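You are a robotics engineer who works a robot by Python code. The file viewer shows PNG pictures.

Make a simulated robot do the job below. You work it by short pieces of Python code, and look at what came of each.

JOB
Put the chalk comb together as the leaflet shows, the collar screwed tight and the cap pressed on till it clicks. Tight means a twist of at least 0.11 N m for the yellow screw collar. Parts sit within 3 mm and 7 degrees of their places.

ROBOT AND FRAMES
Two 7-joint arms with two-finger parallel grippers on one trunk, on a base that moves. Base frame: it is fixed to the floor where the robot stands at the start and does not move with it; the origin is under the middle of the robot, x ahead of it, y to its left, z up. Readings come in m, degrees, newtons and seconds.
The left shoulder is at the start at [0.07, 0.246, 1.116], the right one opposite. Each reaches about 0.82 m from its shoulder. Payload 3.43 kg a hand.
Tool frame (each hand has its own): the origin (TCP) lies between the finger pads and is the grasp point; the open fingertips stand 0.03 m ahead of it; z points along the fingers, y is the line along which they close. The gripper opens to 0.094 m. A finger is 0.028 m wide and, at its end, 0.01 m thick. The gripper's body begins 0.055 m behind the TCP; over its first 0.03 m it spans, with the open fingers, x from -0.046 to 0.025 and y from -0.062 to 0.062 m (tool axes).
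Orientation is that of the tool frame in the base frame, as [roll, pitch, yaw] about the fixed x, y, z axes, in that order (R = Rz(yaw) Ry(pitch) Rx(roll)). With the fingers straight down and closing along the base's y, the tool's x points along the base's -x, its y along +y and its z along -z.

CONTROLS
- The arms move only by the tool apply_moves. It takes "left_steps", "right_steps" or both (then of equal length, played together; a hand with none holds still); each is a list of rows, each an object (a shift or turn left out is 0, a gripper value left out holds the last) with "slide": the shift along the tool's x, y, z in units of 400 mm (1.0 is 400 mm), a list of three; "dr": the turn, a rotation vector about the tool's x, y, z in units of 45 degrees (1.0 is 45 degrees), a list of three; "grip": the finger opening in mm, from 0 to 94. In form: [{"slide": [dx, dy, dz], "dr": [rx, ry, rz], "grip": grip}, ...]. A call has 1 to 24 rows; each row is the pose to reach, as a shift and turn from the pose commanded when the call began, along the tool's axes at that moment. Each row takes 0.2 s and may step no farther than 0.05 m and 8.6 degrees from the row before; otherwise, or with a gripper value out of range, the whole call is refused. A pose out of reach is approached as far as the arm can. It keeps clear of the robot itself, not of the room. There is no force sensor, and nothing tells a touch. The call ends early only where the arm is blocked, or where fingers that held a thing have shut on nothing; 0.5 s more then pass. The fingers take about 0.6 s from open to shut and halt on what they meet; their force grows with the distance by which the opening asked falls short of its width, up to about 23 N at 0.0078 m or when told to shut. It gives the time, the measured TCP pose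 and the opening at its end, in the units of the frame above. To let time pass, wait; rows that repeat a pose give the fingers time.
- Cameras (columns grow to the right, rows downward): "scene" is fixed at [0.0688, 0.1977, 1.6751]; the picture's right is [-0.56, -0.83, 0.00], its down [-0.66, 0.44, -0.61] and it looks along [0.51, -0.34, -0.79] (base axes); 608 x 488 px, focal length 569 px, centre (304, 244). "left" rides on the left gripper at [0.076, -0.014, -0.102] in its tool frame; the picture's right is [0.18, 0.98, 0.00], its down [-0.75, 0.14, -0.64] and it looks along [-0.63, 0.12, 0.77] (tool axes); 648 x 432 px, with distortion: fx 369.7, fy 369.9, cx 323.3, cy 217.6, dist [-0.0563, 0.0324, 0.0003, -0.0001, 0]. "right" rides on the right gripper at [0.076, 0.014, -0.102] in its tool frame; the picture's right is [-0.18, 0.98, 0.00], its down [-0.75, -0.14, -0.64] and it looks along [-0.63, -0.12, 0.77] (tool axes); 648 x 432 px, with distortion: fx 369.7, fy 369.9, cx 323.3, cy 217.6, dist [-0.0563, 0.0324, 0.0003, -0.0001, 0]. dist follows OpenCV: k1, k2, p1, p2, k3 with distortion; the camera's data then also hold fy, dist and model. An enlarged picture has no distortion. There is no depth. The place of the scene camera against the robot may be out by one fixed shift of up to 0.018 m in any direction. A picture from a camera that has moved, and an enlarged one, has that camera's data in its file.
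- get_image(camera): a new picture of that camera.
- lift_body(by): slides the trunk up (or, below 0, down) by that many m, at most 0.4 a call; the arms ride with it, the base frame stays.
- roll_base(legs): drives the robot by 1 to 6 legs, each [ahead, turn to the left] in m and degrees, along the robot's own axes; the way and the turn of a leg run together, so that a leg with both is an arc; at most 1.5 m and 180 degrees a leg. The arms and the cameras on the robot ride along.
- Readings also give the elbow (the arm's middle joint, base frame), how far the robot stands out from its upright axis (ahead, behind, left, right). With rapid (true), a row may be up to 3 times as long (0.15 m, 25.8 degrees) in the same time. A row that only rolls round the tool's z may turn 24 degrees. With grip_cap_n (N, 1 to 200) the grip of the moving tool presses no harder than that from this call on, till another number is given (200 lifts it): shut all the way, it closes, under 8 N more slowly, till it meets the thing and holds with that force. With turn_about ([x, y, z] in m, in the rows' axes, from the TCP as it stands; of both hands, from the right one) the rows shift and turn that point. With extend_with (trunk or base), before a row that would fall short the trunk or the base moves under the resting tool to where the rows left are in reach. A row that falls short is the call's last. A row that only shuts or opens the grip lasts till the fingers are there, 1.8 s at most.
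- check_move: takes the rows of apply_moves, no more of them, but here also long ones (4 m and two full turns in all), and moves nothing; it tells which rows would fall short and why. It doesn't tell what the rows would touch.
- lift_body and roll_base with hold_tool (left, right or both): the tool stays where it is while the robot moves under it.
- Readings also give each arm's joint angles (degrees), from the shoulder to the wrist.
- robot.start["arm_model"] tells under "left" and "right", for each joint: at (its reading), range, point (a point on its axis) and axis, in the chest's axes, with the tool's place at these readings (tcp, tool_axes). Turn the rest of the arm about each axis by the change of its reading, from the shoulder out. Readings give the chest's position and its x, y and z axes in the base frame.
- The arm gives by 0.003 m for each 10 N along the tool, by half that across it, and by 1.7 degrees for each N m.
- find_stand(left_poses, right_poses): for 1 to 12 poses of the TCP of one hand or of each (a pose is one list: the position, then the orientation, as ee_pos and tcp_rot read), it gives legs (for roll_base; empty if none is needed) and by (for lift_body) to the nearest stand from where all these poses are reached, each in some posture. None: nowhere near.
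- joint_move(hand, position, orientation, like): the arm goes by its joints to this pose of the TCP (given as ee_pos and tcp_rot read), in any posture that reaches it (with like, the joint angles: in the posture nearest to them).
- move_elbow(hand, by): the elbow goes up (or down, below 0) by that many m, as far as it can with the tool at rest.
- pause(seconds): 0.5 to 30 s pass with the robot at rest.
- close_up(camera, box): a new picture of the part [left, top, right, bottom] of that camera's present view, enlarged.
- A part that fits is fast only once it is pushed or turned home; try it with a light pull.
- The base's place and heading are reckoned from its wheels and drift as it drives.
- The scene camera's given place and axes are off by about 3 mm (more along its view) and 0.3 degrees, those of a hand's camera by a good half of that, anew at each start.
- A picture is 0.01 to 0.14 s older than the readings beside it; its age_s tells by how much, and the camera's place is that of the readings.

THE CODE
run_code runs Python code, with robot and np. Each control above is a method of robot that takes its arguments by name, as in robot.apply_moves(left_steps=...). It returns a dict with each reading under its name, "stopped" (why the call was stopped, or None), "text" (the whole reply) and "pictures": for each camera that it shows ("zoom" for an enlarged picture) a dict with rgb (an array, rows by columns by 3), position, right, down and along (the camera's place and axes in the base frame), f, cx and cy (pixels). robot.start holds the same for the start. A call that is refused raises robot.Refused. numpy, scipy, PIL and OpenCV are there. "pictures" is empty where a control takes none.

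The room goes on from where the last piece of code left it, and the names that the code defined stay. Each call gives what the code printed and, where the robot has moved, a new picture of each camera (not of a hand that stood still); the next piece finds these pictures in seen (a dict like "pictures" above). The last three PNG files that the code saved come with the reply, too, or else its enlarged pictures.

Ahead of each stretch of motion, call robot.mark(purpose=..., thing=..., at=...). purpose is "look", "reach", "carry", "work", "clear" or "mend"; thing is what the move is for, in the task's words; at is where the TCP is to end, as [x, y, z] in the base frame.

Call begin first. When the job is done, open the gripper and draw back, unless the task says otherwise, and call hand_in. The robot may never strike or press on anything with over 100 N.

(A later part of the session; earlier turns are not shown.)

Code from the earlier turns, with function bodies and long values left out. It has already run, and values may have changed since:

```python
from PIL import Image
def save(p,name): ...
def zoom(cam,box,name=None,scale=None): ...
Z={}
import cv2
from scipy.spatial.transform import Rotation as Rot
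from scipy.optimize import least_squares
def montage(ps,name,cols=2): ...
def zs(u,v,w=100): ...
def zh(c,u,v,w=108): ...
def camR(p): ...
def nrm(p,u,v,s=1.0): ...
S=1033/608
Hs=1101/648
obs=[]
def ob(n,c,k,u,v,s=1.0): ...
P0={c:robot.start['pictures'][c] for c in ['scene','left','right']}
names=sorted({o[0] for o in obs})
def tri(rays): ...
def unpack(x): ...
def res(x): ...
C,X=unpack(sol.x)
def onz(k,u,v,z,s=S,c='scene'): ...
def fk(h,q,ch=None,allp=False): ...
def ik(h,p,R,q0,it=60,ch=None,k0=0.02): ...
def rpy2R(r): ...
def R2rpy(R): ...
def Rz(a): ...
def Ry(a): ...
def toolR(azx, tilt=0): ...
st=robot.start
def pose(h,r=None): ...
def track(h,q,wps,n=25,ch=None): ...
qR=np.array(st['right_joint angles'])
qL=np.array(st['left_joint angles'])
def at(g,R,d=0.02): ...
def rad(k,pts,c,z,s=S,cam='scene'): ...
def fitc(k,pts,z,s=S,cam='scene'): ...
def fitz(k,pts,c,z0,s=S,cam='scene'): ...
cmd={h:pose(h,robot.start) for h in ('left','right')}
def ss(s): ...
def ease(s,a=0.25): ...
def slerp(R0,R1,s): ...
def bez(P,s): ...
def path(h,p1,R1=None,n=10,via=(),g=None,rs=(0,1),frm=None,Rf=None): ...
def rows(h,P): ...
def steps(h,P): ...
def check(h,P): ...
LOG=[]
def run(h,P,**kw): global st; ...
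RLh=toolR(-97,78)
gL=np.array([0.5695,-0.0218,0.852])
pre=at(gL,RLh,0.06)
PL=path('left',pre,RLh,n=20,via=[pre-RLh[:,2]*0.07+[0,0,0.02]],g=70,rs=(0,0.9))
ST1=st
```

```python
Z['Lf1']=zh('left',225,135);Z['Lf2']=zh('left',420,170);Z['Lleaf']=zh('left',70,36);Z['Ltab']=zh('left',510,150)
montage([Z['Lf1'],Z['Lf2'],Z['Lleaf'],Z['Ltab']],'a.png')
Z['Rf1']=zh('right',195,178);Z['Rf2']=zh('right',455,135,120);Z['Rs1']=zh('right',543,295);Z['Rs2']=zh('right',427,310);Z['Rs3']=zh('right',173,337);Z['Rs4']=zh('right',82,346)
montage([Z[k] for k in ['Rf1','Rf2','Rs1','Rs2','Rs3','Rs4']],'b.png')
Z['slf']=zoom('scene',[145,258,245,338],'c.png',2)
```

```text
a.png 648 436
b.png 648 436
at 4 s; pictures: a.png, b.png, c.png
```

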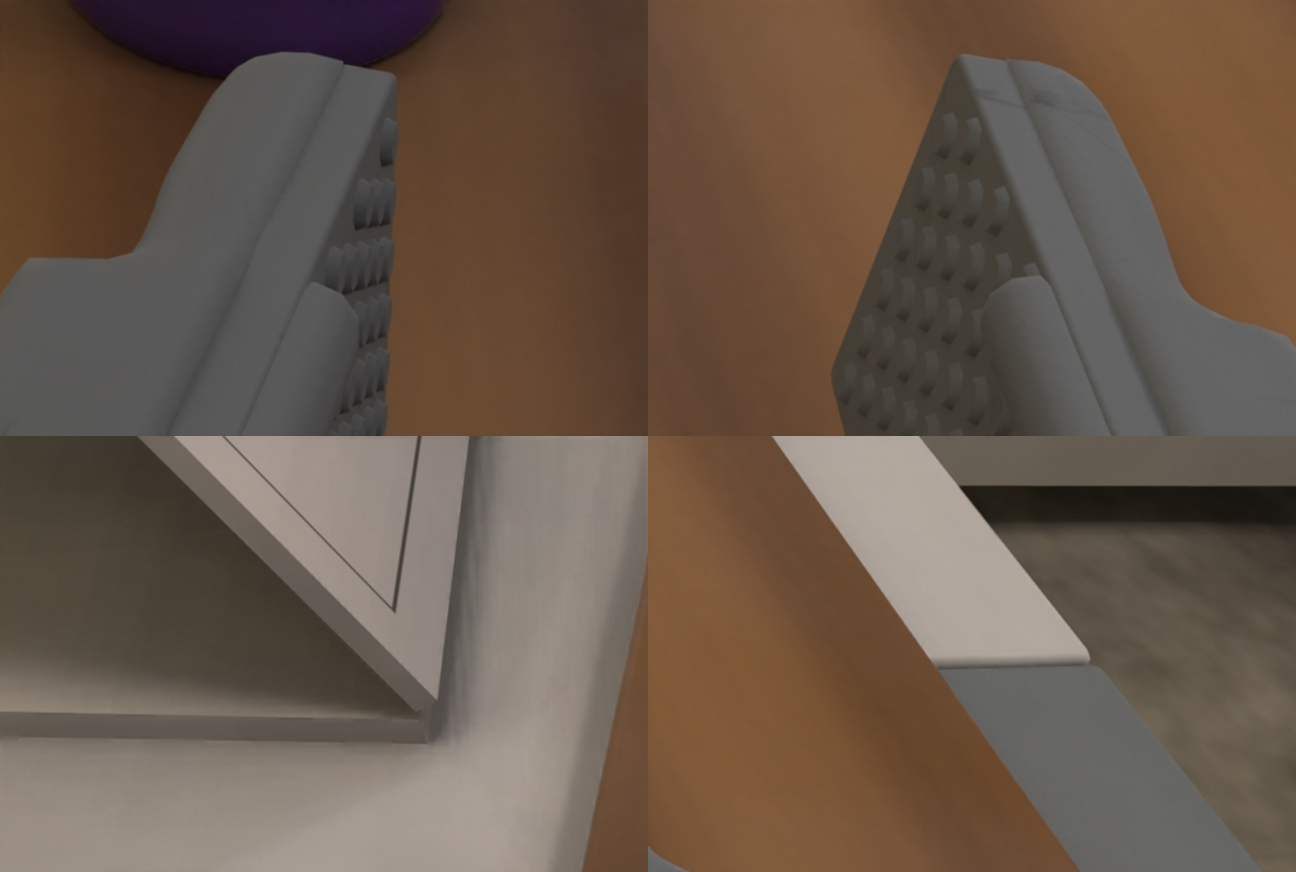

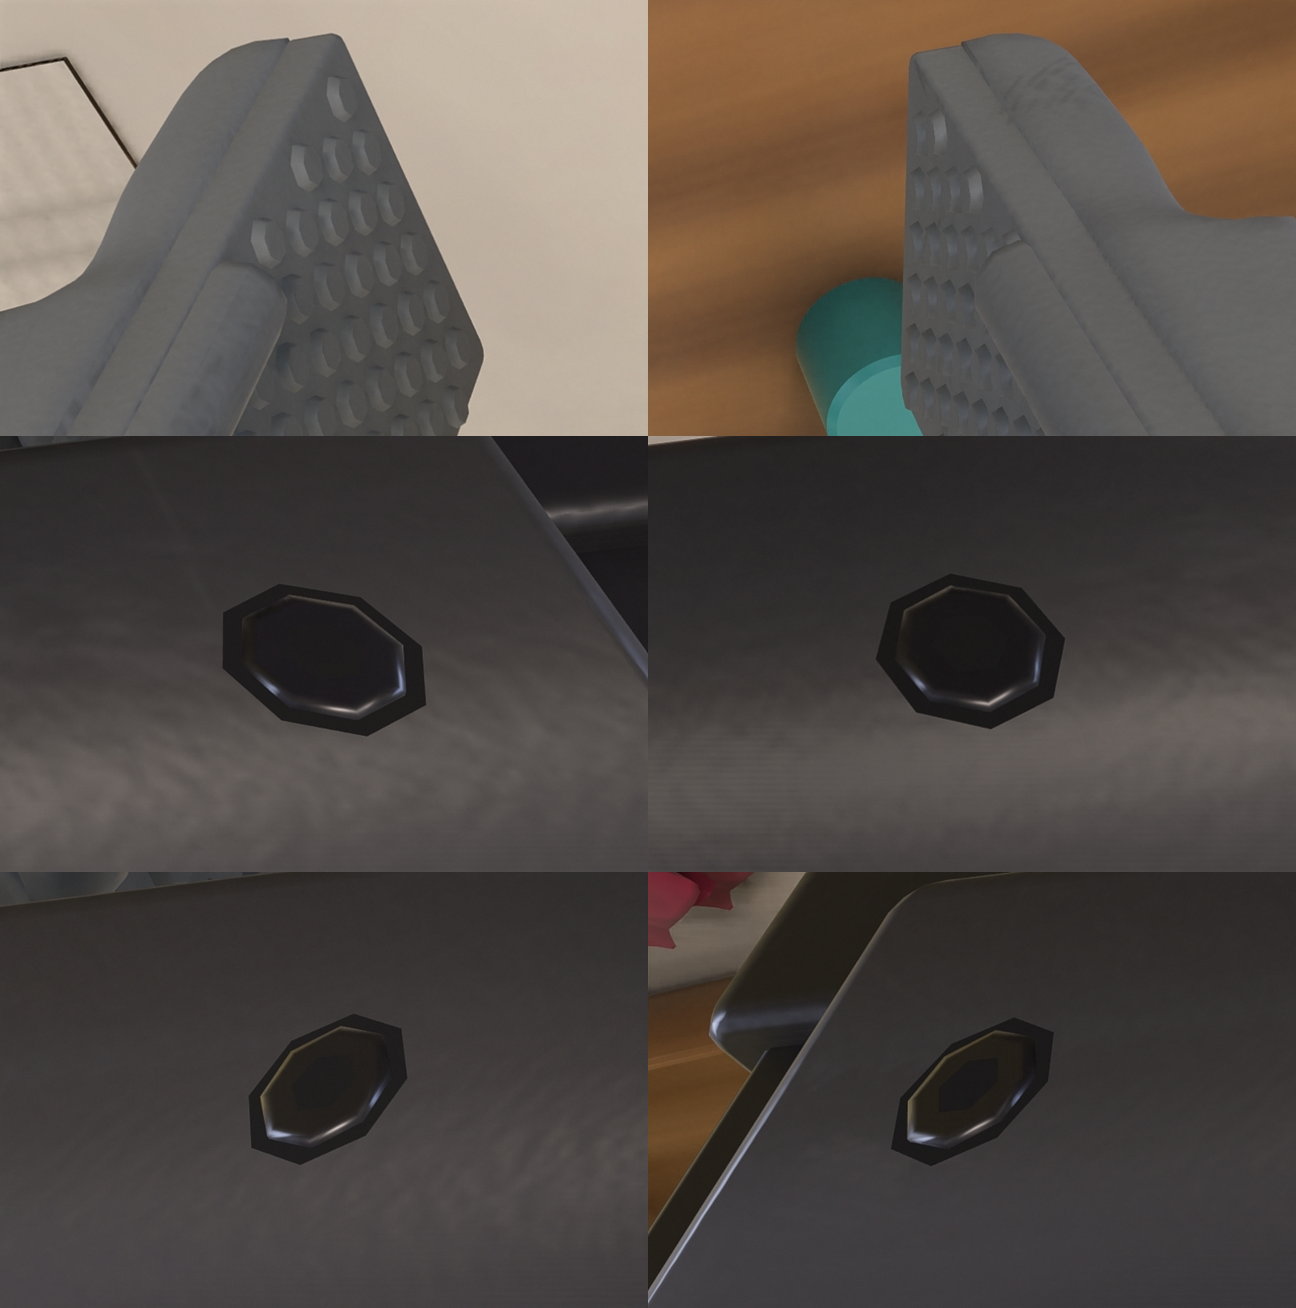

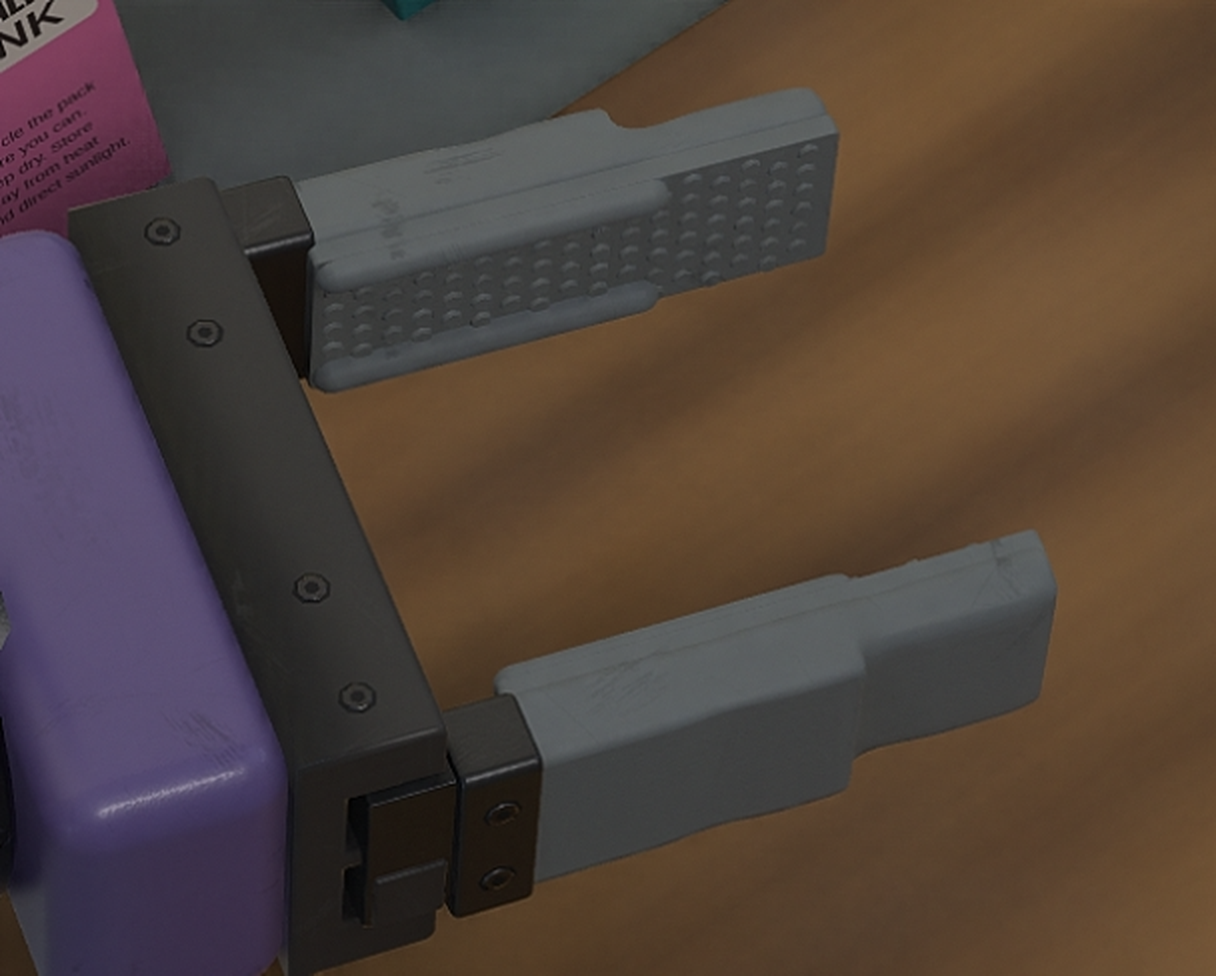

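```python
class BA:
    def __init__(s): s.v={};s.pr={};s.f=[]
    def add(s,n,x,sig=None):
        if n not in s.v:
            s.v[n]=np.array(x,float).reshape(-1)
            if sig is not None: s.pr[n]=(s.v[n].copy(),np.ones_like(s.v[n])*sig)
    def solve(s,free=None,tags=None):
        ns=free or list(s.v);ix=np.cumsum([0]+[len(s.v[n]) for n in ns])
        F=[(t,f) for t,f in s.f if tags is None or any(t.startswith(a) for a in tags)]
        def un(x): d=dict(s.v);d.update({n:x[ix[i]:ix[i+1]] for i,n in enumerate(ns)});return d
        def r(x):
            v=un(x);v['_c']={};return np.concatenate([np.ravel(f(v)) for t,f in F]+[(v[n]-s.pr[n][0])/s.pr[n][1] for n in ns if n in s.pr])
        o=least_squares(r,np.concatenate([s.v[n] for n in ns]),x_scale=1e-3,loss='soft_l1',f_scale=2,max_nfev=25,ftol=1e-5)
        s.v=un(o.x);sd=np.sqrt(np.abs(np.diag(np.linalg.pinv(o.jac.T@o.jac))));s.sd={n:sd[ix[i]:ix[i+1]] for i,n in enumerate(ns)}
        print('cost',round(o.cost,1),'n',len(o.fun),'worst',sorted([(round(float(np.abs(f(s.v)).max()),1),t) for t,f in F])[::-1][:6])
B=BA()
B.add('scene',np.zeros(6),[.01]*3+[.005]*3)
for h in ('left','right'): B.add(h,np.zeros(6),[.0017]*3+[.003]*3)
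def E(r): return cv2.Rodrigues(np.array(r,float))[0]
VIEW={}
def view(n,h,r,sig=(.0003,.001)):
    VIEW[n]=(h,)+pose(h,r);B.add(n,np.zeros(6),[sig[0]]*3+[sig[1]]*3)
def T_(v,n):
    h,p,R=VIEW[n];return p+v[n][:3],E(v[n][3:])@R
MT={}
for h in ('left','right'):
    p,R=pose(h,robot.start);MT[h]=(R.T@(P0[h]['position']-p),R.T@camR(P0[h]));print(MT[h])
p,R=pose('left',ST1);print(R.T@(Z['L2body']['position']-p),R.T@camR(Z['L2body']))
def cam_(v,n):
    c=v.get('_c')
    if c is not None and n in c: return c[n]
    if n=='scene': o=(P0[n]['position']+v[n][:3],E(v[n][3:])@RS)
    else:
        h=VIEW[n][0];p,R=T_(v,n);o=(p+R@(MT[h][0]+v[h][:3]),R@E(v[h][3:])@MT[h][1])
    if c is not None: c[n]=o
    return o
RS=camR(P0['scene'])
def pj(v,n,Xw):
    o,R=cam_(v,n);q=(np.asarray(Xw)-o)@R;return q[...,:2]/q[...,2:3]
def bp(v,n,m,z):
    o,R=cam_(v,n);d=np.c_[np.atleast_2d(m),np.ones(len(np.atleast_2d(m)))]@R.T;return o+d*((z-o[2])/d[:,2:3])
def pt(tag,fn,n,k,u,v_,s=1.0,sig=None):
    m=nrm(Z[k],u,v_,s);sig=sig or (0.0003 if n=='scene' else 0.0007)
    g=(lambda v:v[fn]) if isinstance(fn,str) else fn
    B.f.append((tag+':'+n,lambda v:(pj(v,n,g(v))-m)/sig))
def circ(tag,fn,n,k,pts,s=1.0,sig=0.0003):
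    m=np.array([nrm(Z[k],a,b,s) for a,b in pts])
    def f(v):
        x,y,z,r=fn(v);return (np.linalg.norm(bp(v,n,m,z)[:,:2]-[x,y],axis=1)-r)/sig
    B.f.append((tag+':'+n,f))
view('L0','left',robot.start);view('R0','right',robot.start);view('L1','left',ST1)
for n in names: B.add(n,X[n])
for n,c,m in obs:
    vn={'scene':'scene','left':'L0','right':'R0'}[c];sg=(0.0003 if c=='scene' else 0.0006)*(3 if n[0]=='b' or n in('tab','cap') else 1)
    B.f.append((n+':'+vn,lambda v,n=n,vn=vn,m=m,sg=sg:(pj(v,vn,v[n])-m)/sg))
B.f.append(('level',lambda v:np.array([v['bFL'][2]-v['bFR'][2],v['bNR'][2]-v['bFR'][2]])/0.0004))
pt('bFL','bFL','R0','r5',534,229,1,0.002)
pt('leaf','leaf','L1','Lleaf',394,611-436);pt('tab','tab','L1','Ltab',1091-648,661-436,1,0.002);pt('bNR','bNR','L1','L2cap',910,39,Hs,0.002)
for n,a in [('c1',(664,0)),('c2',(720,6)),('c3',(836,206)),('c4',(776,203))]: pt(n,n,'L1','L2cap',*a,Hs,0.001)
B.add('capc',[0.5578,-0.13,0.8448,0.0153])
circ('capc',lambda v:v['capc'],'scene','cap',[(329,288),(685,288),(507,140),(507,434)],S)
circ('capc',lambda v:v['capc'],'L1','L2cap',[(236,176),(340,124),(570,247),(462,297),(330,268),(470,152)],Hs)
B.add('scr',[0.025,0.022,0.04,-0.063]);B.add('fc',[0.0135,0.001,0.03],[0.001,0.001,0.0005])
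def tp(n,f):
    def g(v): p,R=T_(v,n);return p+R@f(v)
    return g
def scr(i): return lambda v:np.array([v['scr'][0],[v['scr'][2],v['scr'][1],-v['scr'][1],-v['scr'][2]][i],v['scr'][3]])
def fcn(sx,sy,w): return lambda v:np.array([sx*v['fc'][0],sy*(w/2+v['fc'][1]),v['fc'][2]])
for i,(k,a) in enumerate([('Rs1',(324,659.5-436)),('Rs2',(970-648,650.5-436)),('Rs3',(328,1088.5-872)),('Rs4',(973-648,1091-872))]): pt('scr',tp('R0',scr(i)),'R0',k,*a,1,0.001)
for i,a in enumerate([(605,375),(725,307),(1009,150)]): pt('scrR',tp('R0',scr(i)),'scene','rf',*a,2)
for i,a in enumerate([(357,696),(312,588),(205,332),(162,231)]): pt('scrL1',tp('L1',scr(i)),'scene','slf',*a,2)
for i,a in [(0,(192,244)),(1,(254,213.5)),(3,(461,119.5))]: pt('scrL0',tp('L0',scr(i)),'scene','lf',*a,1,0.0005)
def und(p,u,v): return cv2.undistortPoints(np.array([[[u,v]]],float),np.array([[369.7,0,323.3],[0,369.9,217.6],[0,0,1]]),np.array([-0.0563,0.0324,0.0003,-0.0001,0])).ravel()
for i,a in enumerate([(551,338),(464.5,328.5),(222.5,302),(113.5,289)]):
    m=und(None,*a);B.f.append(('scr:L1',lambda v,m=m,g=tp('L1',scr(i)):(pj(v,'L1',g(v))-m)/0.003))
pt('fc',tp('R0',fcn(1,-1,.0937)),'R0','Rf1',339,32,1,.002);pt('fc',tp('R0',fcn(-1,-1,.0937)),'R0','Rf1',485,353,1,.002);pt('fc',tp('R0',fcn(1,1,.0937)),'R0','Rf2',910-648,54,1,.002)
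pt('fc',tp('L1',fcn(1,-1,.0701)),'L1','Lf1',397,73,1,.002);pt('fc',tp('L1',fcn(1,1,.0701)),'L1','Lf2',958-648,52,1,.002);pt('fc',tp('L1',fcn(-1,1,.0701)),'L1','Lf2',830-648,375,1,.002)
pt('fc',tp('L1',fcn(1,-1,.0701)),'scene','slf',839,131,2,.0005);pt('fc',tp('L1',fcn(-1,-1,.0701)),'scene','slf',825,255,2,.0005)
pt('fc',tp('R0',fcn(-1,-1,.0937)),'scene','rf',710,427,2,.0005);pt('fc',tp('R0',fcn(1,-1,.0937)),'scene','rf',866,562,2,.0005)
import time;t0=time.time();B.solve();print(time.time()-t0)
for n in B.v: print(n,B.v[n],B.sd[n][:3])
def BP(n,k,pts,z,s=1.0): return bp(B.v,n,[nrm(Z[k],a,b,s) for a,b in pts],z)
zt=np.mean([B.v[n][2] for n in ['hA','hB','hC','hD']])
H=BP('scene','body2',[(481,122),(555,153),(476,255),(402,222)],zt,S);d=H[0]+H[1]-H[2]-H[3];print(H,H.mean(0),np.degrees(np.arctan2(d[1],d[0])))
```

```text
(array([ 0.0751, -0.0147, -0.1014]), array([[ 0.1846, -0.7528, -0.6318],
       [ 0.9828,  0.1418,  0.1182],
       [ 0.0006, -0.6428,  0.7661]]))
(array([ 0.0755,  0.0145, -0.103 ]), array([[-0.1855, -0.7538, -0.6304],
       [ 0.9826, -0.1393, -0.1227],
       [ 0.0047, -0.6422,  0.7665]]))
[ 0.075  -0.015  -0.1026] [[ 0.1842 -0.7518 -0.6332]
 [ 0.9829  0.1409  0.1186]
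 [ 0.     -0.6442  0.7648]]
cost 17.8 n 197 worst [(1.3, 'cap:scene'), (1.3, 'cap:R0'), (1.0, 'scrL0:scene'), (0.9, 'c2:R0'), (0.7, 'scrL0:scene'), (0.7, 'fc:scene')]
1.4146831035614014
scene [ 0.0035 -0.0152 -0.0154 -0.0009  0.0049 -0.0025] [0.0009 0.0009 0.0011]
left [ 0.0018  0.0003 -0.0014 -0.0004 -0.0024 -0.0001] [0.0004 0.0002 0.0005]
right [-0.0005 -0.0002  0.003  -0.0043 -0.003  -0.0018] [0.0003 0.0001 0.0005]
L0 [ 0.0001 -0.0001 -0.     -0.0003 -0.0002  0.0004] [0.0003 0.0003 0.0003]
R0 [ 0.     -0.0001  0.0001 -0.0003 -0.0003 -0.    ] [0.0003 0.0003 0.0003]
L1 [-0.0001  0.0002 -0.0001  0.0002 -0.0002 -0.0007] [0.0003 0.0003 0.0003]
bFL [0.6595 0.1606 0.8106] [0.001  0.0008 0.001 ]
bFR [ 0.7133 -0.2547  0.8105] [0.0013 0.0011 0.0009]
bNR [ 0.4568 -0.2878  0.8106] [0.0007 0.0009 0.0009]
c1 [ 0.5042 -0.2463  0.8258] [0.0004 0.0005 0.0006]
c2 [ 0.4966 -0.2471  0.8257] [0.0004 0.0005 0.0006]
c3 [ 0.4914 -0.1981  0.8255] [0.0004 0.0005 0.0006]
c4 [ 0.4989 -0.1971  0.8254] [0.0004 0.0005 0.0006]
cap [ 0.5571 -0.1286  0.8484] [0.0015 0.0008 0.0022]
hA [ 0.5766 -0.024   0.8973] [0.0007 0.0006 0.0013]
hB [ 0.5691 -0.0308  0.8975] [0.0007 0.0006 0.0013]
hC [ 0.5572 -0.0182  0.8975] [0.0006 0.0006 0.0013]
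hD [ 0.5644 -0.0113  0.8978] [0.0007 0.0006 0.0013]
leaf [ 0.7251 -0.154   0.8129] [0.0006 0.0007 0.0006]
t1 [ 0.6611 -0.2264  0.8512] [0.001  0.0007 0.0011]
t2 [ 0.6539 -0.2155  0.8511] [0.0009 0.0006 0.0011]
t3 [ 0.6503 -0.2338  0.8508] [0.0009 0.0007 0.0011]
t4 [ 0.6429 -0.2228  0.8511] [0.0009 0.0006 0.0011]
tab [ 0.3905 -0.0795  0.8002] [0.0006 0.0006 0.0007]
capc [ 0.5547 -0.1275  0.8503  0.015 ] [0.0004 0.0005 0.0005]
scr [ 0.0243  0.0216  0.0393 -0.065 ] [0.0003 0.0001 0.0001]
fc [0.0137 0.0008 0.0289] [0.0001 0.0002 0.0005]
[[ 0.6378 -0.1019  0.8976]
 [ 0.6289 -0.1067  0.8976]
 [ 0.6209 -0.0911  0.8976]
 [ 0.6299 -0.0865  0.8976]] [ 0.6294 -0.0965  0.8976] -62.99992998287828
at 4 s; pictures: none, as the robot has not moved
```

```python
def silh(n,k,pts,c,s=1.0):
    o,R=cam_(B.v,n);out=[]
    for a,b in pts:
        d=(R@np.r_[nrm(Z[k],a,b,s),1])[:2];d/=np.linalg.norm(d);w=np.array(c[:2])-o[:2];out.append(d[0]*w[1]-d[1]*w[0])
    return np.array(out)
b2=H.mean(0)
print(silh('L1','L2body',[(313,0),(369,440),(713,0),(711,440)],b2,Hs))
P=BP('L1','L2body',[(400,645),(500,680),(700,648)],0.8106,Hs);print(np.linalg.norm(P[:,:2]-b2[:2],axis=1))
P=BP('scene','body2',[(518,755),(400,712),(640,708)],0.8106,S);print(np.linalg.norm(P[:,:2]-b2[:2],axis=1))
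RLg=toolR(-75,78);g2=np.r_[b2[:2],0.856];pg=at(g2,RLg,0.016)
PL=path('left',pg,RLg,n=11,via=[pg-RLg[:,2]*0.10],g=62,rs=(0,0.75));check('left',PL)
work=np.array([0.573,-0.022,0.8986])
track('left',st['left_joint angles'],[('g',pg,RLg),('w',at(np.r_[work[:2],0.856],RLh,0.016),RLh)])
chalk=np.mean([B.v[n] for n in ['c1','c2','c3','c4']],0)
for t in (35,45,50):
  for az,sg in ((-83.5,1),(96.5,-1)):
    R1=toolR(az,sg*t);R2=toolR(az-1.5,sg*(t-90));print(az,t)
    track('right',qR,[('pick',at(chalk+[0,0.008,0],R1,0.03),R1),('ins',at(work+[0,0,0.04],R2,0.03),R2),('comb',np.array([0.652,-0.2246,0.846]),toolR(-140)),('on',work+[0,0,0.04],toolR(-168)),('collar',np.array([0.448,0.088,0.845]),toolR(200))])
```

```text
[-0.0173 -0.0174  0.0166  0.0166]
[0.0203 0.019  0.0188]
[0.0197 0.0196 0.0196]
max step (np.float64(0.019617206715962628), np.float64(3.1372549019607883))
every row is in reach
  g [ 82.  13.  62.  60.  46. -38.  61.] err 0.0000/0.0000 elbow [0.353 0.287 1.062] wrist [0.577 0.098 0.899]
  w [ 85.  19.  55.  58.  42. -71.  78.] err 0.0000/0.0000 elbow [0.349 0.319 1.075] wrist [0.598 0.178 0.899]
-83.5 35
  pick [ 103.   25.   57.   98.  -60. -113.   11.] err 0.0000/0.0000 elbow [ 0.339 -0.349  1.162] wrist [ 0.483 -0.089  1.006]
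  ins [ 81.  37.  95.  78. -28. -71. -50.] err 0.0000/0.0000 elbow [ 0.316 -0.397  1.08 ] wrist [ 0.589 -0.201  1.065]
  comb [ 96.  22.  58.  52. -42. -85.   9.] err 0.0000/0.0000 elbow [ 0.348 -0.331  1.131] wrist [ 0.652 -0.225  1.036]
  on [113.   6.  55.  68. -30. -85.  62.] err 0.0000/0.0000 elbow [ 0.343 -0.251  1.217] wrist [ 0.573 -0.022  1.129]
  collar [109.  -7.  56.  82. -43. -70.  74.] err 0.0000/0.0000 elbow [ 0.345 -0.189  1.194] wrist [0.448 0.088 1.035]
96.5 35
  pick [127.  -4.  23.  98. -42. -71. 168.] err 0.0000/0.0000 elbow [ 0.317 -0.216  1.268] wrist [ 0.483 -0.089  1.006]
  ins [101.  34.  64.  78.  -2. -61. 112.] err 0.0000/0.0000 elbow [ 0.323 -0.386  1.154] wrist [ 0.589 -0.201  1.065]
  comb [ 95.  22.  61.  52. -43. -86.   9.] err 0.0000/0.0000 elbow [ 0.348 -0.333  1.128] wrist [ 0.652 -0.225  1.036]
  on [113.   6.  56.  68. -31. -86.  63.] err 0.0000/0.0000 elbow [ 0.345 -0.253  1.213] wrist [ 0.573 -0.022  1.129]
  collar [108.  -6.  57.  82. -44. -71.  75.] err 0.0000/0.0000 elbow [ 0.346 -0.192  1.19 ] wrist [0.448 0.088 1.035]
-83.5 45
  pick [ 102.   18.   53.   94.  -56. -121.   18.] err 0.0000/0.0000 elbow [ 0.35  -0.313  1.159] wrist [ 0.48  -0.06   0.981]
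  ins [ 85.  35.  93.  78. -35. -75. -40.] err 0.0000/0.0000 elbow [ 0.324 -0.387  1.097] wrist [ 0.587 -0.177  1.094]
  comb [ 95.  23.  62.  52. -44. -86.  10.] err 0.0000/0.0000 elbow [ 0.348 -0.334  1.126] wrist [ 0.652 -0.225  1.036]
  on [112.   6.  57.  68. -32. -87.  63.] err 0.0000/0.0000 elbow [ 0.345 -0.254  1.211] wrist [ 0.573 -0.022  1.129]
  collar [108.  -6.  57.  82. -44. -71.  75.] err 0.0000/0.0000 elbow [ 0.347 -0.193  1.189] wrist [0.448 0.088 1.035]
96.5 45
  pick [126. -17.  17.  94. -35. -74. 169.] err 0.0000/0.0000 elbow [ 0.31  -0.156  1.254] wrist [ 0.48  -0.06   0.981]
  ins [110.  29.  56.  78.  -3. -61. 118.] err 0.0000/0.0000 elbow [ 0.326 -0.364  1.192] wrist [ 0.587 -0.177  1.094]
  comb [ 96.  22.  59.  52. -42. -85.   9.] err 0.0000/0.0000 elbow [ 0.348 -0.331  1.131] wrist [ 0.652 -0.225  1.036]
  on [113.   6.  55.  68. -30. -85.  62.] err 0.0000/0.0000 elbow [ 0.343 -0.251  1.216] wrist [ 0.573 -0.022  1.129]
  collar [109.  -7.  56.  82. -43. -70.  74.] err 0.0000/0.0000 elbow [ 0.345 -0.189  1.194] wrist [0.448 0.088 1.035]
-83.5 50
  pick [ 102.   14.   51.   91.  -54. -125.   22.] err 0.0000/0.0000 elbow [ 0.354 -0.294  1.157] wrist [ 0.479 -0.047  0.967]
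  ins [ 87.  33.  93.  78. -38. -78. -35.] err 0.0000/0.0000 elbow [ 0.329 -0.379  1.105] wrist [ 0.585 -0.163  1.107]
  comb [ 94.  23.  63.  52. -45. -87.  10.] err 0.0000/0.0000 elbow [ 0.347 -0.335  1.124] wrist [ 0.652 -0.225  1.036]
  on [112.   7.  58.  68. -32. -87.  64.] err 0.0000/0.0000 elbow [ 0.346 -0.256  1.209] wrist [ 0.573 -0.022  1.129]
  collar [107.  -6.  58.  82. -45. -72.  75.] err 0.0000/0.0000 elbow [ 0.347 -0.194  1.187] wrist [0.448 0.088 1.035]
96.5 50
  pick [124. -22.  14.  91. -32. -76. 170.] err 0.0000/0.0000 elbow [ 0.306 -0.132  1.242] wrist [ 0.479 -0.047  0.967]
  ins [114.  25.  52.  78.  -4. -61. 121.] err 0.0000/0.0000 elbow [ 0.326 -0.35   1.21 ] wrist [ 0.585 -0.163  1.107]
  comb [ 97.  22.  57.  52. -41. -84.   8.] err 0.0000/0.0000 elbow [ 0.348 -0.33   1.133] wrist [ 0.652 -0.225  1.036]
  on [114.   5.  54.  68. -29. -85.  61.] err 0.0000/0.0000 elbow [ 0.343 -0.249  1.218] wrist [ 0.573 -0.022  1.129]
  collar [109.  -7.  55.  82. -42. -69.  73.] err 0.0000/0.0000 elbow [ 0.344 -0.188  1.196] wrist [0.448 0.088 1.035]
at 4 s; pictures: scene
```

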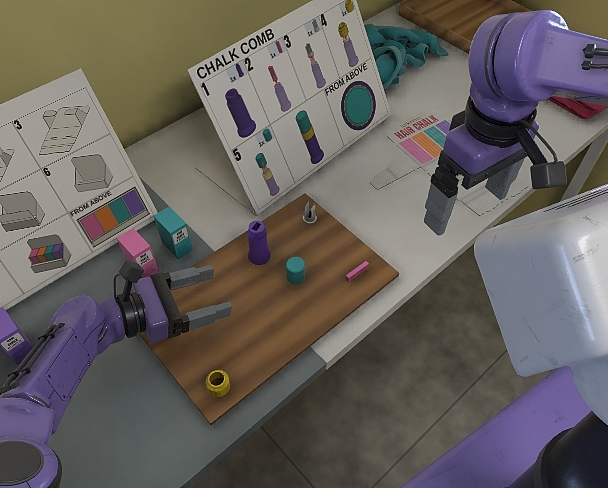

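```python
robot.mark(purpose='reach',thing='purple body of the chalk comb',at=[float(x) for x in pg])
run('left',PL);ST2=st
Z['L3top']=zoom('left',[255,0,417,108],'a.png',1.7)
Z['s3top']=zoom('scene',[215,205,315,285],'b.png',1.7)
```

```text
left t 7.0 stopped None pos [ 0.6249 -0.0839  0.8596] err mm [-0.4 -2.5  0.3] deg [ 0.06  0.15 -0.09] w 0.0619 q [81.3, 13.3, 62.7, 59.1, 44.0, -37.7, 62.8] chest [0.0001, -0.0008, 1.1169]
at 7 s; pictures: scene, left, a.png, b.png
```

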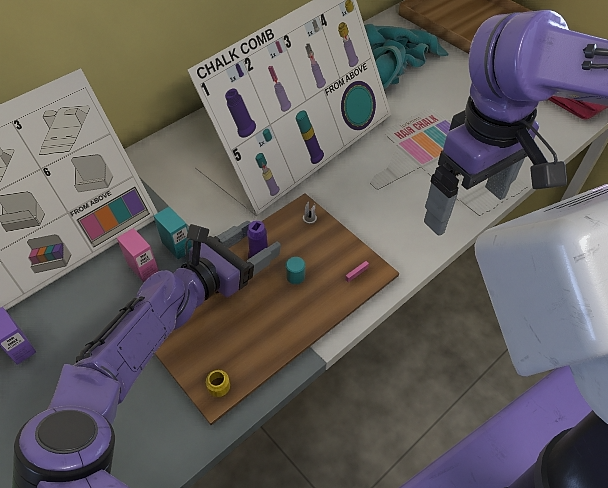

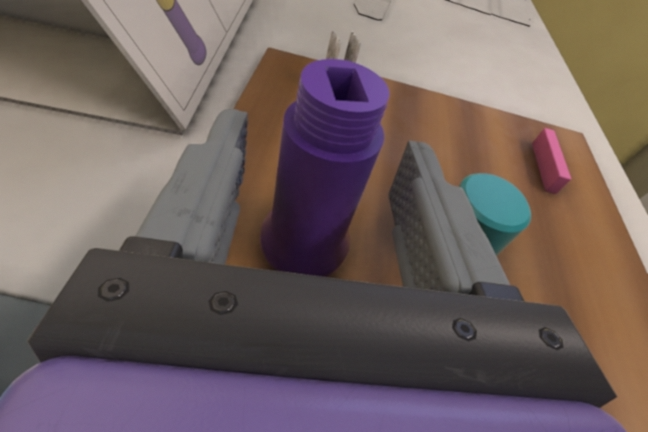

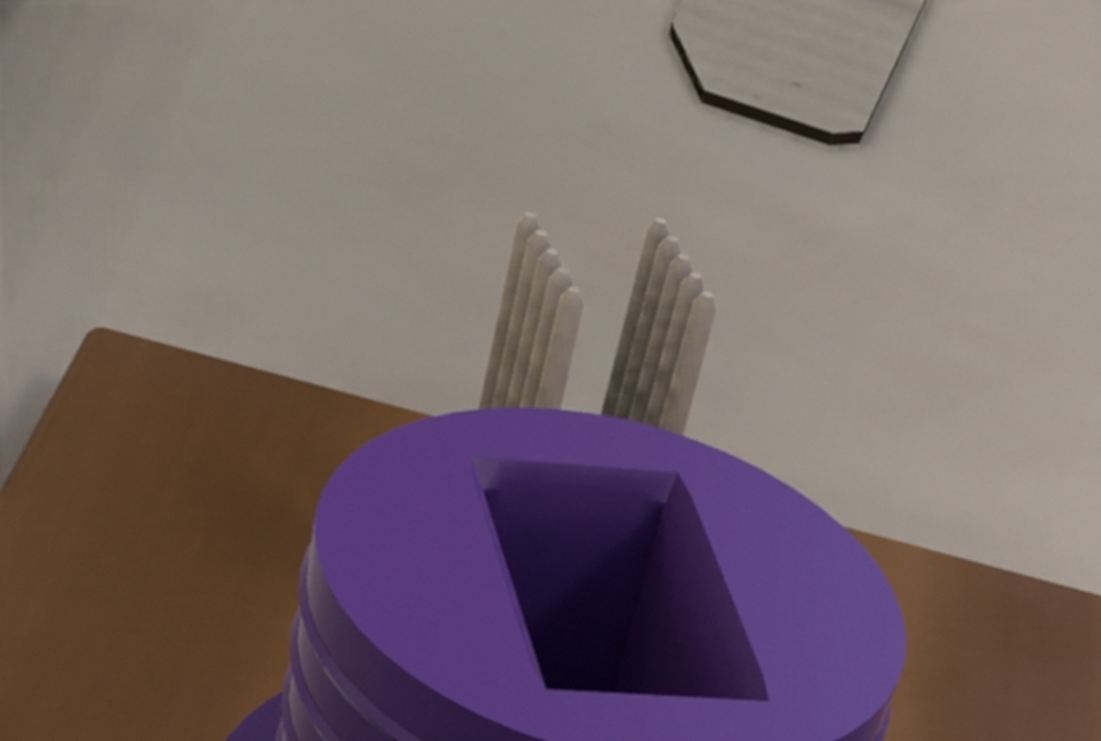

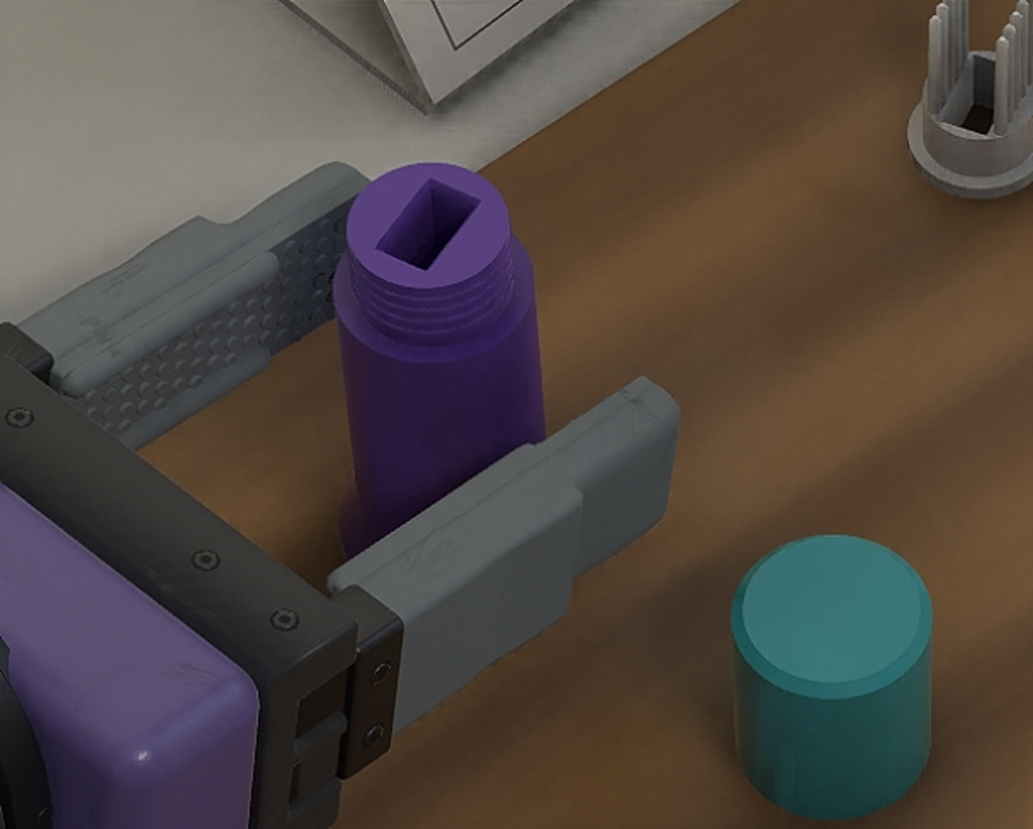

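```python
view('L2','left',ST2,(.0005,.001))
for n in ['L0','R0','L1']: B.pr[n]=(np.zeros(6),np.array([.0005]*3+[.001]*3))
B.add('b2',[*b2,np.radians(-63)]);B.add('hole',[0.0088,0.005])
def rc(bn,sa,sb,dim='hole',dz=0):
    def g(v):
        x,y,z,a=v[bn][:4];c,s=np.cos(a),np.sin(a);l,w=v[dim][:2];return np.array([x+sa*l*c-sb*w*s,y+sa*l*s+sb*w*c,z+dz])
    return g
SG=[(1,1),(1,-1),(-1,-1),(-1,1)]
for sg,a,b in zip(SG,[(481,122),(555,153),(476,255),(402,222)],[(473,457),(678,473),(769,701),(545,688)]):
    pt('b2',rc('b2',*sg),'scene','body2',*a,S);pt('b2',rc('b2',*sg),'L2','L3top',*b,Hs)
for n,a in [('t1',(530,214)),('t2',(574,289)),('t3',(660,220)),('t4',(707,293))]: pt(n,n,'L2','L3top',*a,Hs)
pt('bFR','bFR','L2','L3top',92,325,Hs,.002)
for i,a in [(0,(285,619)),(1,(206,559)),(2,(20,416))]: pt('scrL2',tp('L2',scr(i)),'scene','s3top',*a,S)
B.solve()
for n in ['scene','left','right','L0','L1','L2','b2','hole','bFR','c1','t1']: print(n,B.v[n],B.sd[n][:3])
p,R=T_(B.v,'L2');print(R.T@(np.r_[B.v['b2'][:2],0.856]-p))
p,R=pose('left');print(R.T@(Z['L3top']['position']-p))
r=robot.get_image(camera='left');print(r['text'],r['pictures']['left']['position'],Z['L3top']['position'])
```

```text
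cost 22.3 n 235 worst [(1.3, 'cap:scene'), (1.3, 'cap:R0'), (1.0, 'scrL0:scene'), (1.0, 'c2:R0'), (0.9, 'fc:scene'), (0.9, 'fc:L1')]
scene [ 0.0036 -0.0156 -0.0149 -0.0009  0.0058 -0.0022] [0.001  0.001  0.0013]
left [ 0.0018  0.0003 -0.0014 -0.0005 -0.0017 -0.0002] [0.0003 0.0001 0.0006]
right [-0.0005 -0.0002  0.0029 -0.0043 -0.0021 -0.0018] [0.0003 0.0001 0.0006]
L0 [ 0.     -0.0003 -0.0001 -0.0003 -0.0002  0.0003] [0.0004 0.0005 0.0004]
L1 [-0.0004  0.     -0.0006  0.0006 -0.0001 -0.0004] [0.0004 0.0004 0.0005]
L2 [ 0.0004  0.0009  0.0005 -0.0003  0.     -0.0005] [0.0004 0.0004 0.0005]
b2 [ 0.6296 -0.097   0.8967 -1.0942] [0.0004 0.0005 0.0006]
hole [0.0087 0.005 ] [0.0001 0.    ]
bFR [ 0.7135 -0.2549  0.8098] [0.0009 0.0011 0.0009]
c1 [ 0.5039 -0.2467  0.8254] [0.0005 0.0006 0.0007]
t1 [ 0.6613 -0.2269  0.8502] [0.0005 0.0007 0.0006]
[-0.0009 -0.0005  0.0152]
[ 0.0761 -0.0157 -0.1041]
taken [0.6182 0.0031 0.9558] [0.6182 0.0031 0.9558]
at 7 s; pictures: none, as the robot has not moved
```

```python
NOM={'left':np.array([0.076,-0.014,-0.102]),'right':np.array([0.076,0.014,-0.102])}
for pic,(h,c,r) in zip([Z['L2body'],Z['L3top']],LOG): print(((pic['position']-c[1]@NOM[h])-c[0])*1e3,(np.array(r['left_ee_pos'])-c[0])*1e3)
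for h in NOM:
    p,R=pose(h,robot.start);print(h,(P0[h]['position']-R@NOM[h]-p)*1e3)
def grip(h,g,**kw): return run(h,[(cmd[h][0],cmd[h][1],g)],**kw)
grip('left',0)
assert 0.028<st['left_gripper_width']<0.038
pw=at(np.r_[work[:2],0.856],RLh,0.016)
robot.mark(purpose='carry',thing='purple body of the chalk comb',at=[float(x) for x in pw])
PL=path('left',pw,RLh,n=12,via=[pg+[0,0,0.018],pw+[0,0,0.018]],rs=(0.1,0.85))
run('left',PL);ST3=st
Z['L4top']=zoom('left',[280,45,406,129],'a.png',1.7)
Z['s4top']=zoom('scene',[185,240,285,320],'b.png',1.7)
```

```text
[ 2.8186 -0.1891 -0.2209] [ 1.4476 -0.7514  0.6253]
[ 1.0771 -0.1996  0.9272] [-0.4329 -2.4675  0.2734]
left [ 0.9    -0.722  -0.5754]
right [0.5017 0.4891 0.9846]
left t 7.5 stopped None pos [ 0.6251 -0.084   0.8595] err mm [-0.2 -2.6  0.2] deg [ 0.06  0.15 -0.09] w 0.0328 q [81.3, 13.2, 62.7, 59.0, 44.0, -37.7, 62.9] chest [0.0001, -0.0007, 1.1169]
left t 10.2 stopped None pos [ 0.5754 -0.0076  0.86  ] err mm [ 0.5 -1.1  0.7] deg [-0.02 -0.12  0.19] w 0.0328 q [84.3, 19.7, 56.4, 58.2, 40.2, -69.9, 78.0] chest [0.0001, -0.0007, 1.117]
at 10 s; pictures: scene, left, a.png, b.png
```

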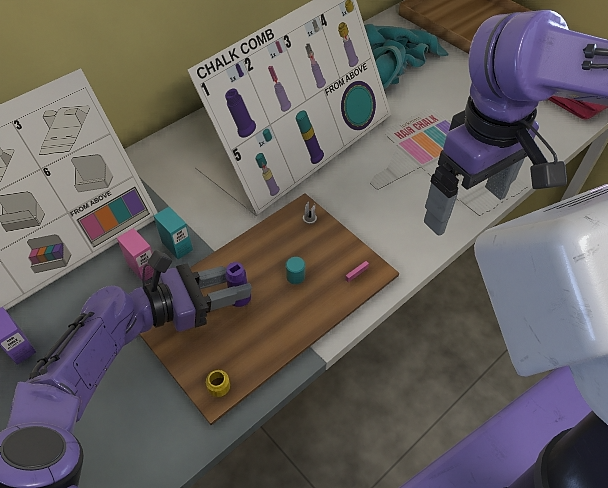

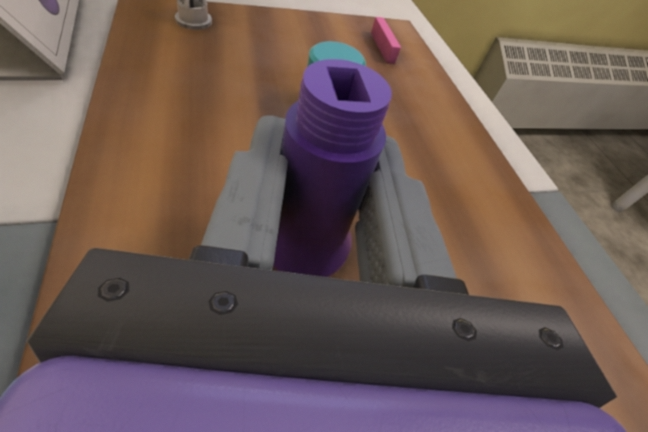

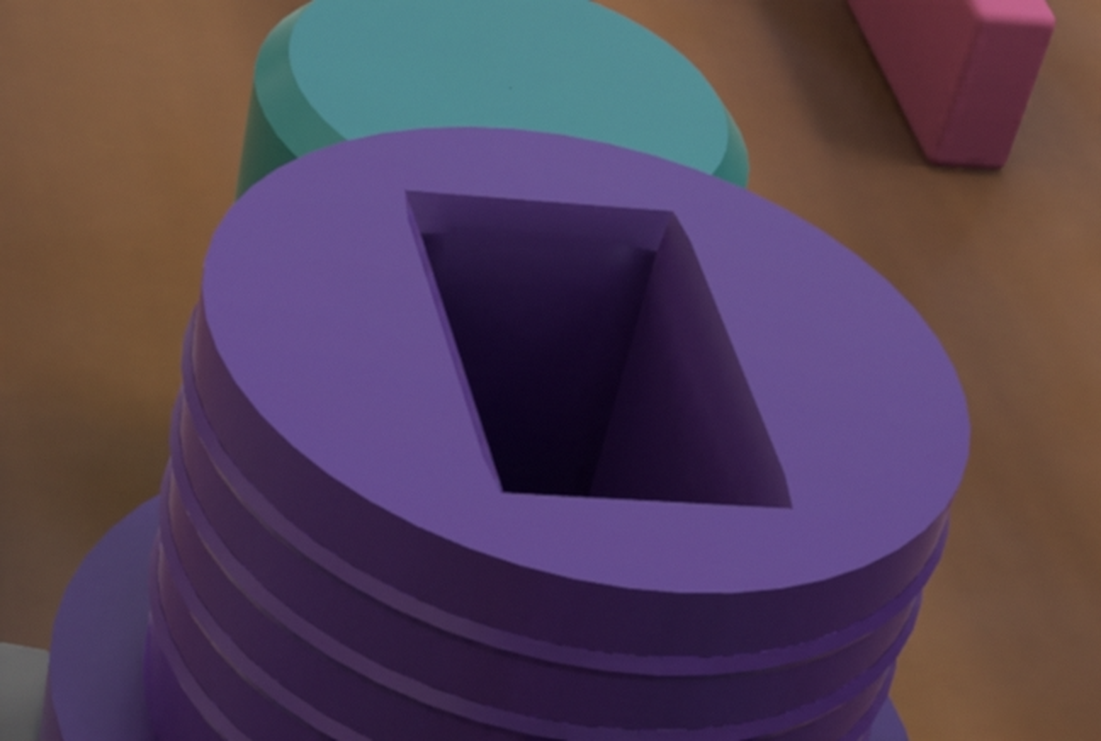

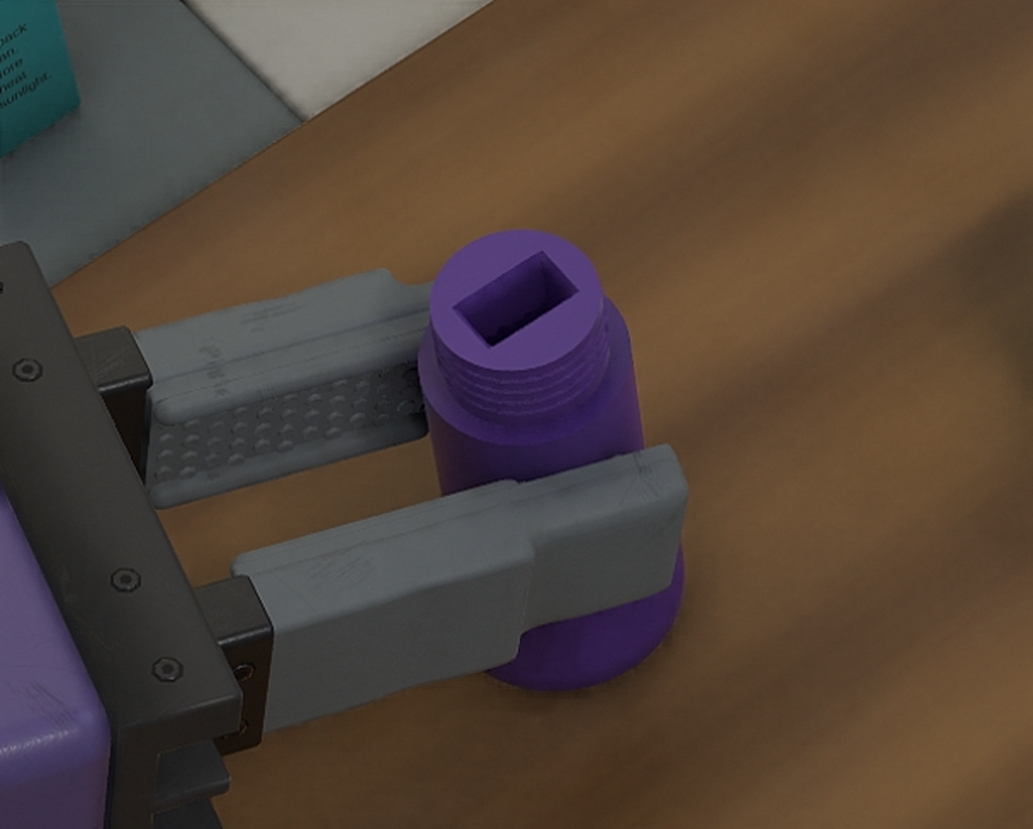

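```python
NR={}
for h,sy in (('left',1),('right',-1)):
    M=np.array([[sy*0.1845,-0.7525,-0.632],[0.9828,sy*0.141,sy*0.1187],[0,-0.6432,0.7657]]);U,_,Vt=np.linalg.svd(M);MT[h]=(NOM[h],U@Vt)
    B.add('off'+h,np.zeros(6),[.001]*3+[.002]*3)
def view(n,h,r,pic,c=None,sig=(.0006,.0012)):
    p,R=pose(h,r);R2=camR(pic)@MT[h][1].T;Rm=slerp(R,R2,.5);p2=pic['position']-Rm@NOM[h]
    VIEW[n]=(h,(p+p2)/2,Rm);B.v.pop(n,None);B.add(n,np.zeros(6),[sig[0]]*3+[sig[1]]*3)
    if c is not None:
        c=(c[0].copy(),c[1].copy())
        def f(v):
            p,R=T_(v,n);return np.r_[(p-c[0]-v['off'+h][:3])/0.0006,(cv2.Rodrigues(c[1].T@R)[0].ravel()-v['off'+h][3:])/0.003]
        B.f.append(('cmd:'+n,f))
view('L0','left',robot.start,P0['left'],pose('left',robot.start));view('R0','right',robot.start,P0['right'],pose('right',robot.start))
view('L1','left',ST1,Z['L2body'],LOG[0][1]);view('L2','left',ST2,Z['L3top'],LOG[1][1]);view('L3','left',ST3,Z['L4top'],cmd['left'])
B.add('b3',[*work,np.radians(-85)])
for sg,a,b in zip(SG,[(541,251),(580,290),(490,347),(452,307)],[(405,190),(675,211),(794,508),(501,491)]):
    pt('b3',rc('b3',*sg),'scene','s4top',*a,S);pt('b3',rc('b3',*sg),'L3','L4top',*b,Hs)
for i,a in [(0,(168,669)),(1,(126,579)),(2,(28,370))]: pt('scrL3',tp('L3',scr(i)),'scene','s4top',*a,S)
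pt('c3','c3','L3','L4top',1056,22,Hs,.001);pt('c4','c4','L3','L4top',977,20,Hs,.001)
B.solve()
for n in ['scene','left','right','offleft','offright','b2','b3','hole','bFR','c1','c3','t1']: print(n,B.v[n],B.sd[n][:3])
for t,f in B.f:
    if t.startswith('cmd'): print(t,f(B.v).round(1))
eP=(B.v['c3']+B.v['c4'])/2;eM=(B.v['c1']+B.v['c2'])/2;sd_=(eM-eP);sd_[2]=0;print('len',np.linalg.norm(sd_));sd_/=np.linalg.norm(sd_)
azc=np.degrees(np.arctan2(sd_[1],sd_[0]));ZB=0.810
Rp=toolR(azc,45);corner=np.r_[(eP+sd_*0.008)[:2],ZB+0.002];pp=corner-Rp@[-0.014,0,0.03];print(azc,pp)
pre=pp+[0,0.012,0.03]
PR=path('right',pre,Rp,n=18,via=[pre+[-0.01,0.01,0.12]],g=30,rs=(0,0.92));check('right',PR)
```

```text
cost 22.0 n 309 worst [(1.4, 'cmd:L1'), (1.3, 'cap:R0'), (1.2, 'cmd:L3'), (1.2, 'cap:scene'), (1.0, 'scrL0:scene'), (1.0, 'c2:R0')]
scene [ 0.0038 -0.0156 -0.0157 -0.001   0.0052 -0.0022] [0.001  0.001  0.0011]
left [ 0.001  -0.0004 -0.0002  0.0003 -0.0018 -0.0006] [0.0003 0.0001 0.0005]
right [-0.0008  0.0003  0.0026 -0.0007 -0.0014 -0.0013] [0.0003 0.0001 0.0005]
offleft [ 0.0007 -0.0005  0.0001 -0.0003 -0.      0.0001] [0.0004 0.0004 0.0004]
offright [ 0.0002 -0.0002  0.0004  0.0006  0.0002  0.0002] [0.0006 0.0006 0.0006]
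b2 [ 0.6301 -0.0971  0.8963 -1.0945] [0.0004 0.0005 0.0005]
b3 [ 0.5736 -0.0222  0.8963 -1.4744] [0.0003 0.0004 0.0005]
hole [0.0087 0.005 ] [0. 0.]
bFR [ 0.7142 -0.2551  0.8093] [0.0008 0.0011 0.0008]
c1 [ 0.5046 -0.2468  0.8248] [0.0004 0.0006 0.0006]
c3 [ 0.4917 -0.1985  0.8246] [0.0004 0.0005 0.0006]
t1 [ 0.6619 -0.2269  0.8499] [0.0005 0.0007 0.0006]
cmd:L0 [-0.2  0.2 -0.5  0.3  0.  -0.2]
cmd:R0 [ 0.1 -0.1  0.2  0.5  0.2  0.1]
cmd:L1 [ 1.4  0.6 -0.4 -0.9 -0.4  0.3]
cmd:L2 [-0.6 -0.6  0.6 -0.7 -0.2 -0.4]
cmd:L3 [-0.  -0.4  0.3  1.2  0.5  0.3]
len 0.04940490186003622
-83.83783835727947 [ 0.4951 -0.1948  0.8431]
max step (np.float64(0.028859278786675154), np.float64(7.37355454291674))
every row is in reach
at 10 s; pictures: scene
```

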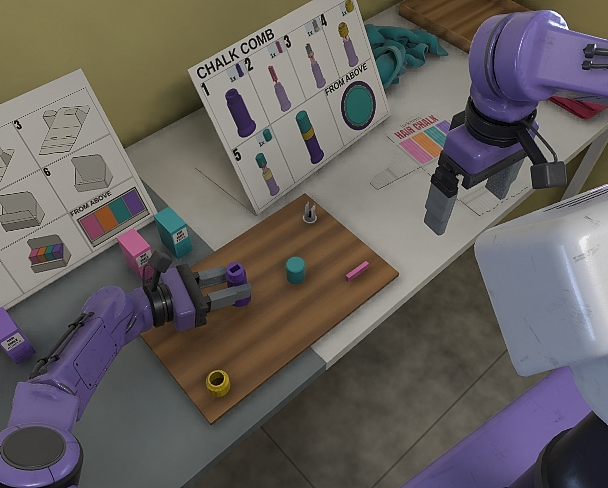

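```python
Z['L4comb']=zh('left',195,36);Z['L4chalk']=zh('left',390,40)
robot.mark(purpose='reach',thing='pink chalk',at=[float(x) for x in pp])
run('right',PR);ST4=st
def pix(h,Xw,pic=None):
    # pixel in the plain picture of camera h
    if h=='scene':
        m=pj(B.v,'scene',Xw);return m*569.3+[304,244]
    p,R=cmd[h];o=p+R@(MT[h][0]+B.v[h][:3]);Rc=R@E(B.v[h][3:])@MT[h][1];q=Rc.T@(np.array(Xw)-o);m=q[:2]/q[2];r2=m@m
    return m*(1-0.0563*r2+0.0324*r2*r2)*369.8+[323.3,217.6]
def look(k,h,Xw,w,name=None,sc=1.7):
    u,v=pix(h,Xw);Z[k]=zs(u,v,w) if h=='scene' else zh(h,u,v,w)
    if name:
        im=Image.fromarray(Z[k]['rgb']);im.resize((int(im.width*sc),int(im.height*sc)),Image.LANCZOS).save(name)
    return Z[k]
look('R1chalk','right',chalk-[0,0,.006],180,'a.png');look('s5','scene',pre,130,'b.png')
view('R1','right',st,Z['R1chalk'],cmd['right'])
```

```text
right t 14.1 stopped None pos [ 0.4956 -0.183   0.8724] err mm [ 0.5 -0.2 -0.7] deg [-0.51  0.09 -0.2 ] w 0.0297 q [100.3, 20.2, 60.3, 94.3, -51.6, -132.7, 24.4] chest [-0.0001, -0.0006, 1.1161]
at 14 s; pictures: scene, right, a.png, b.png
```

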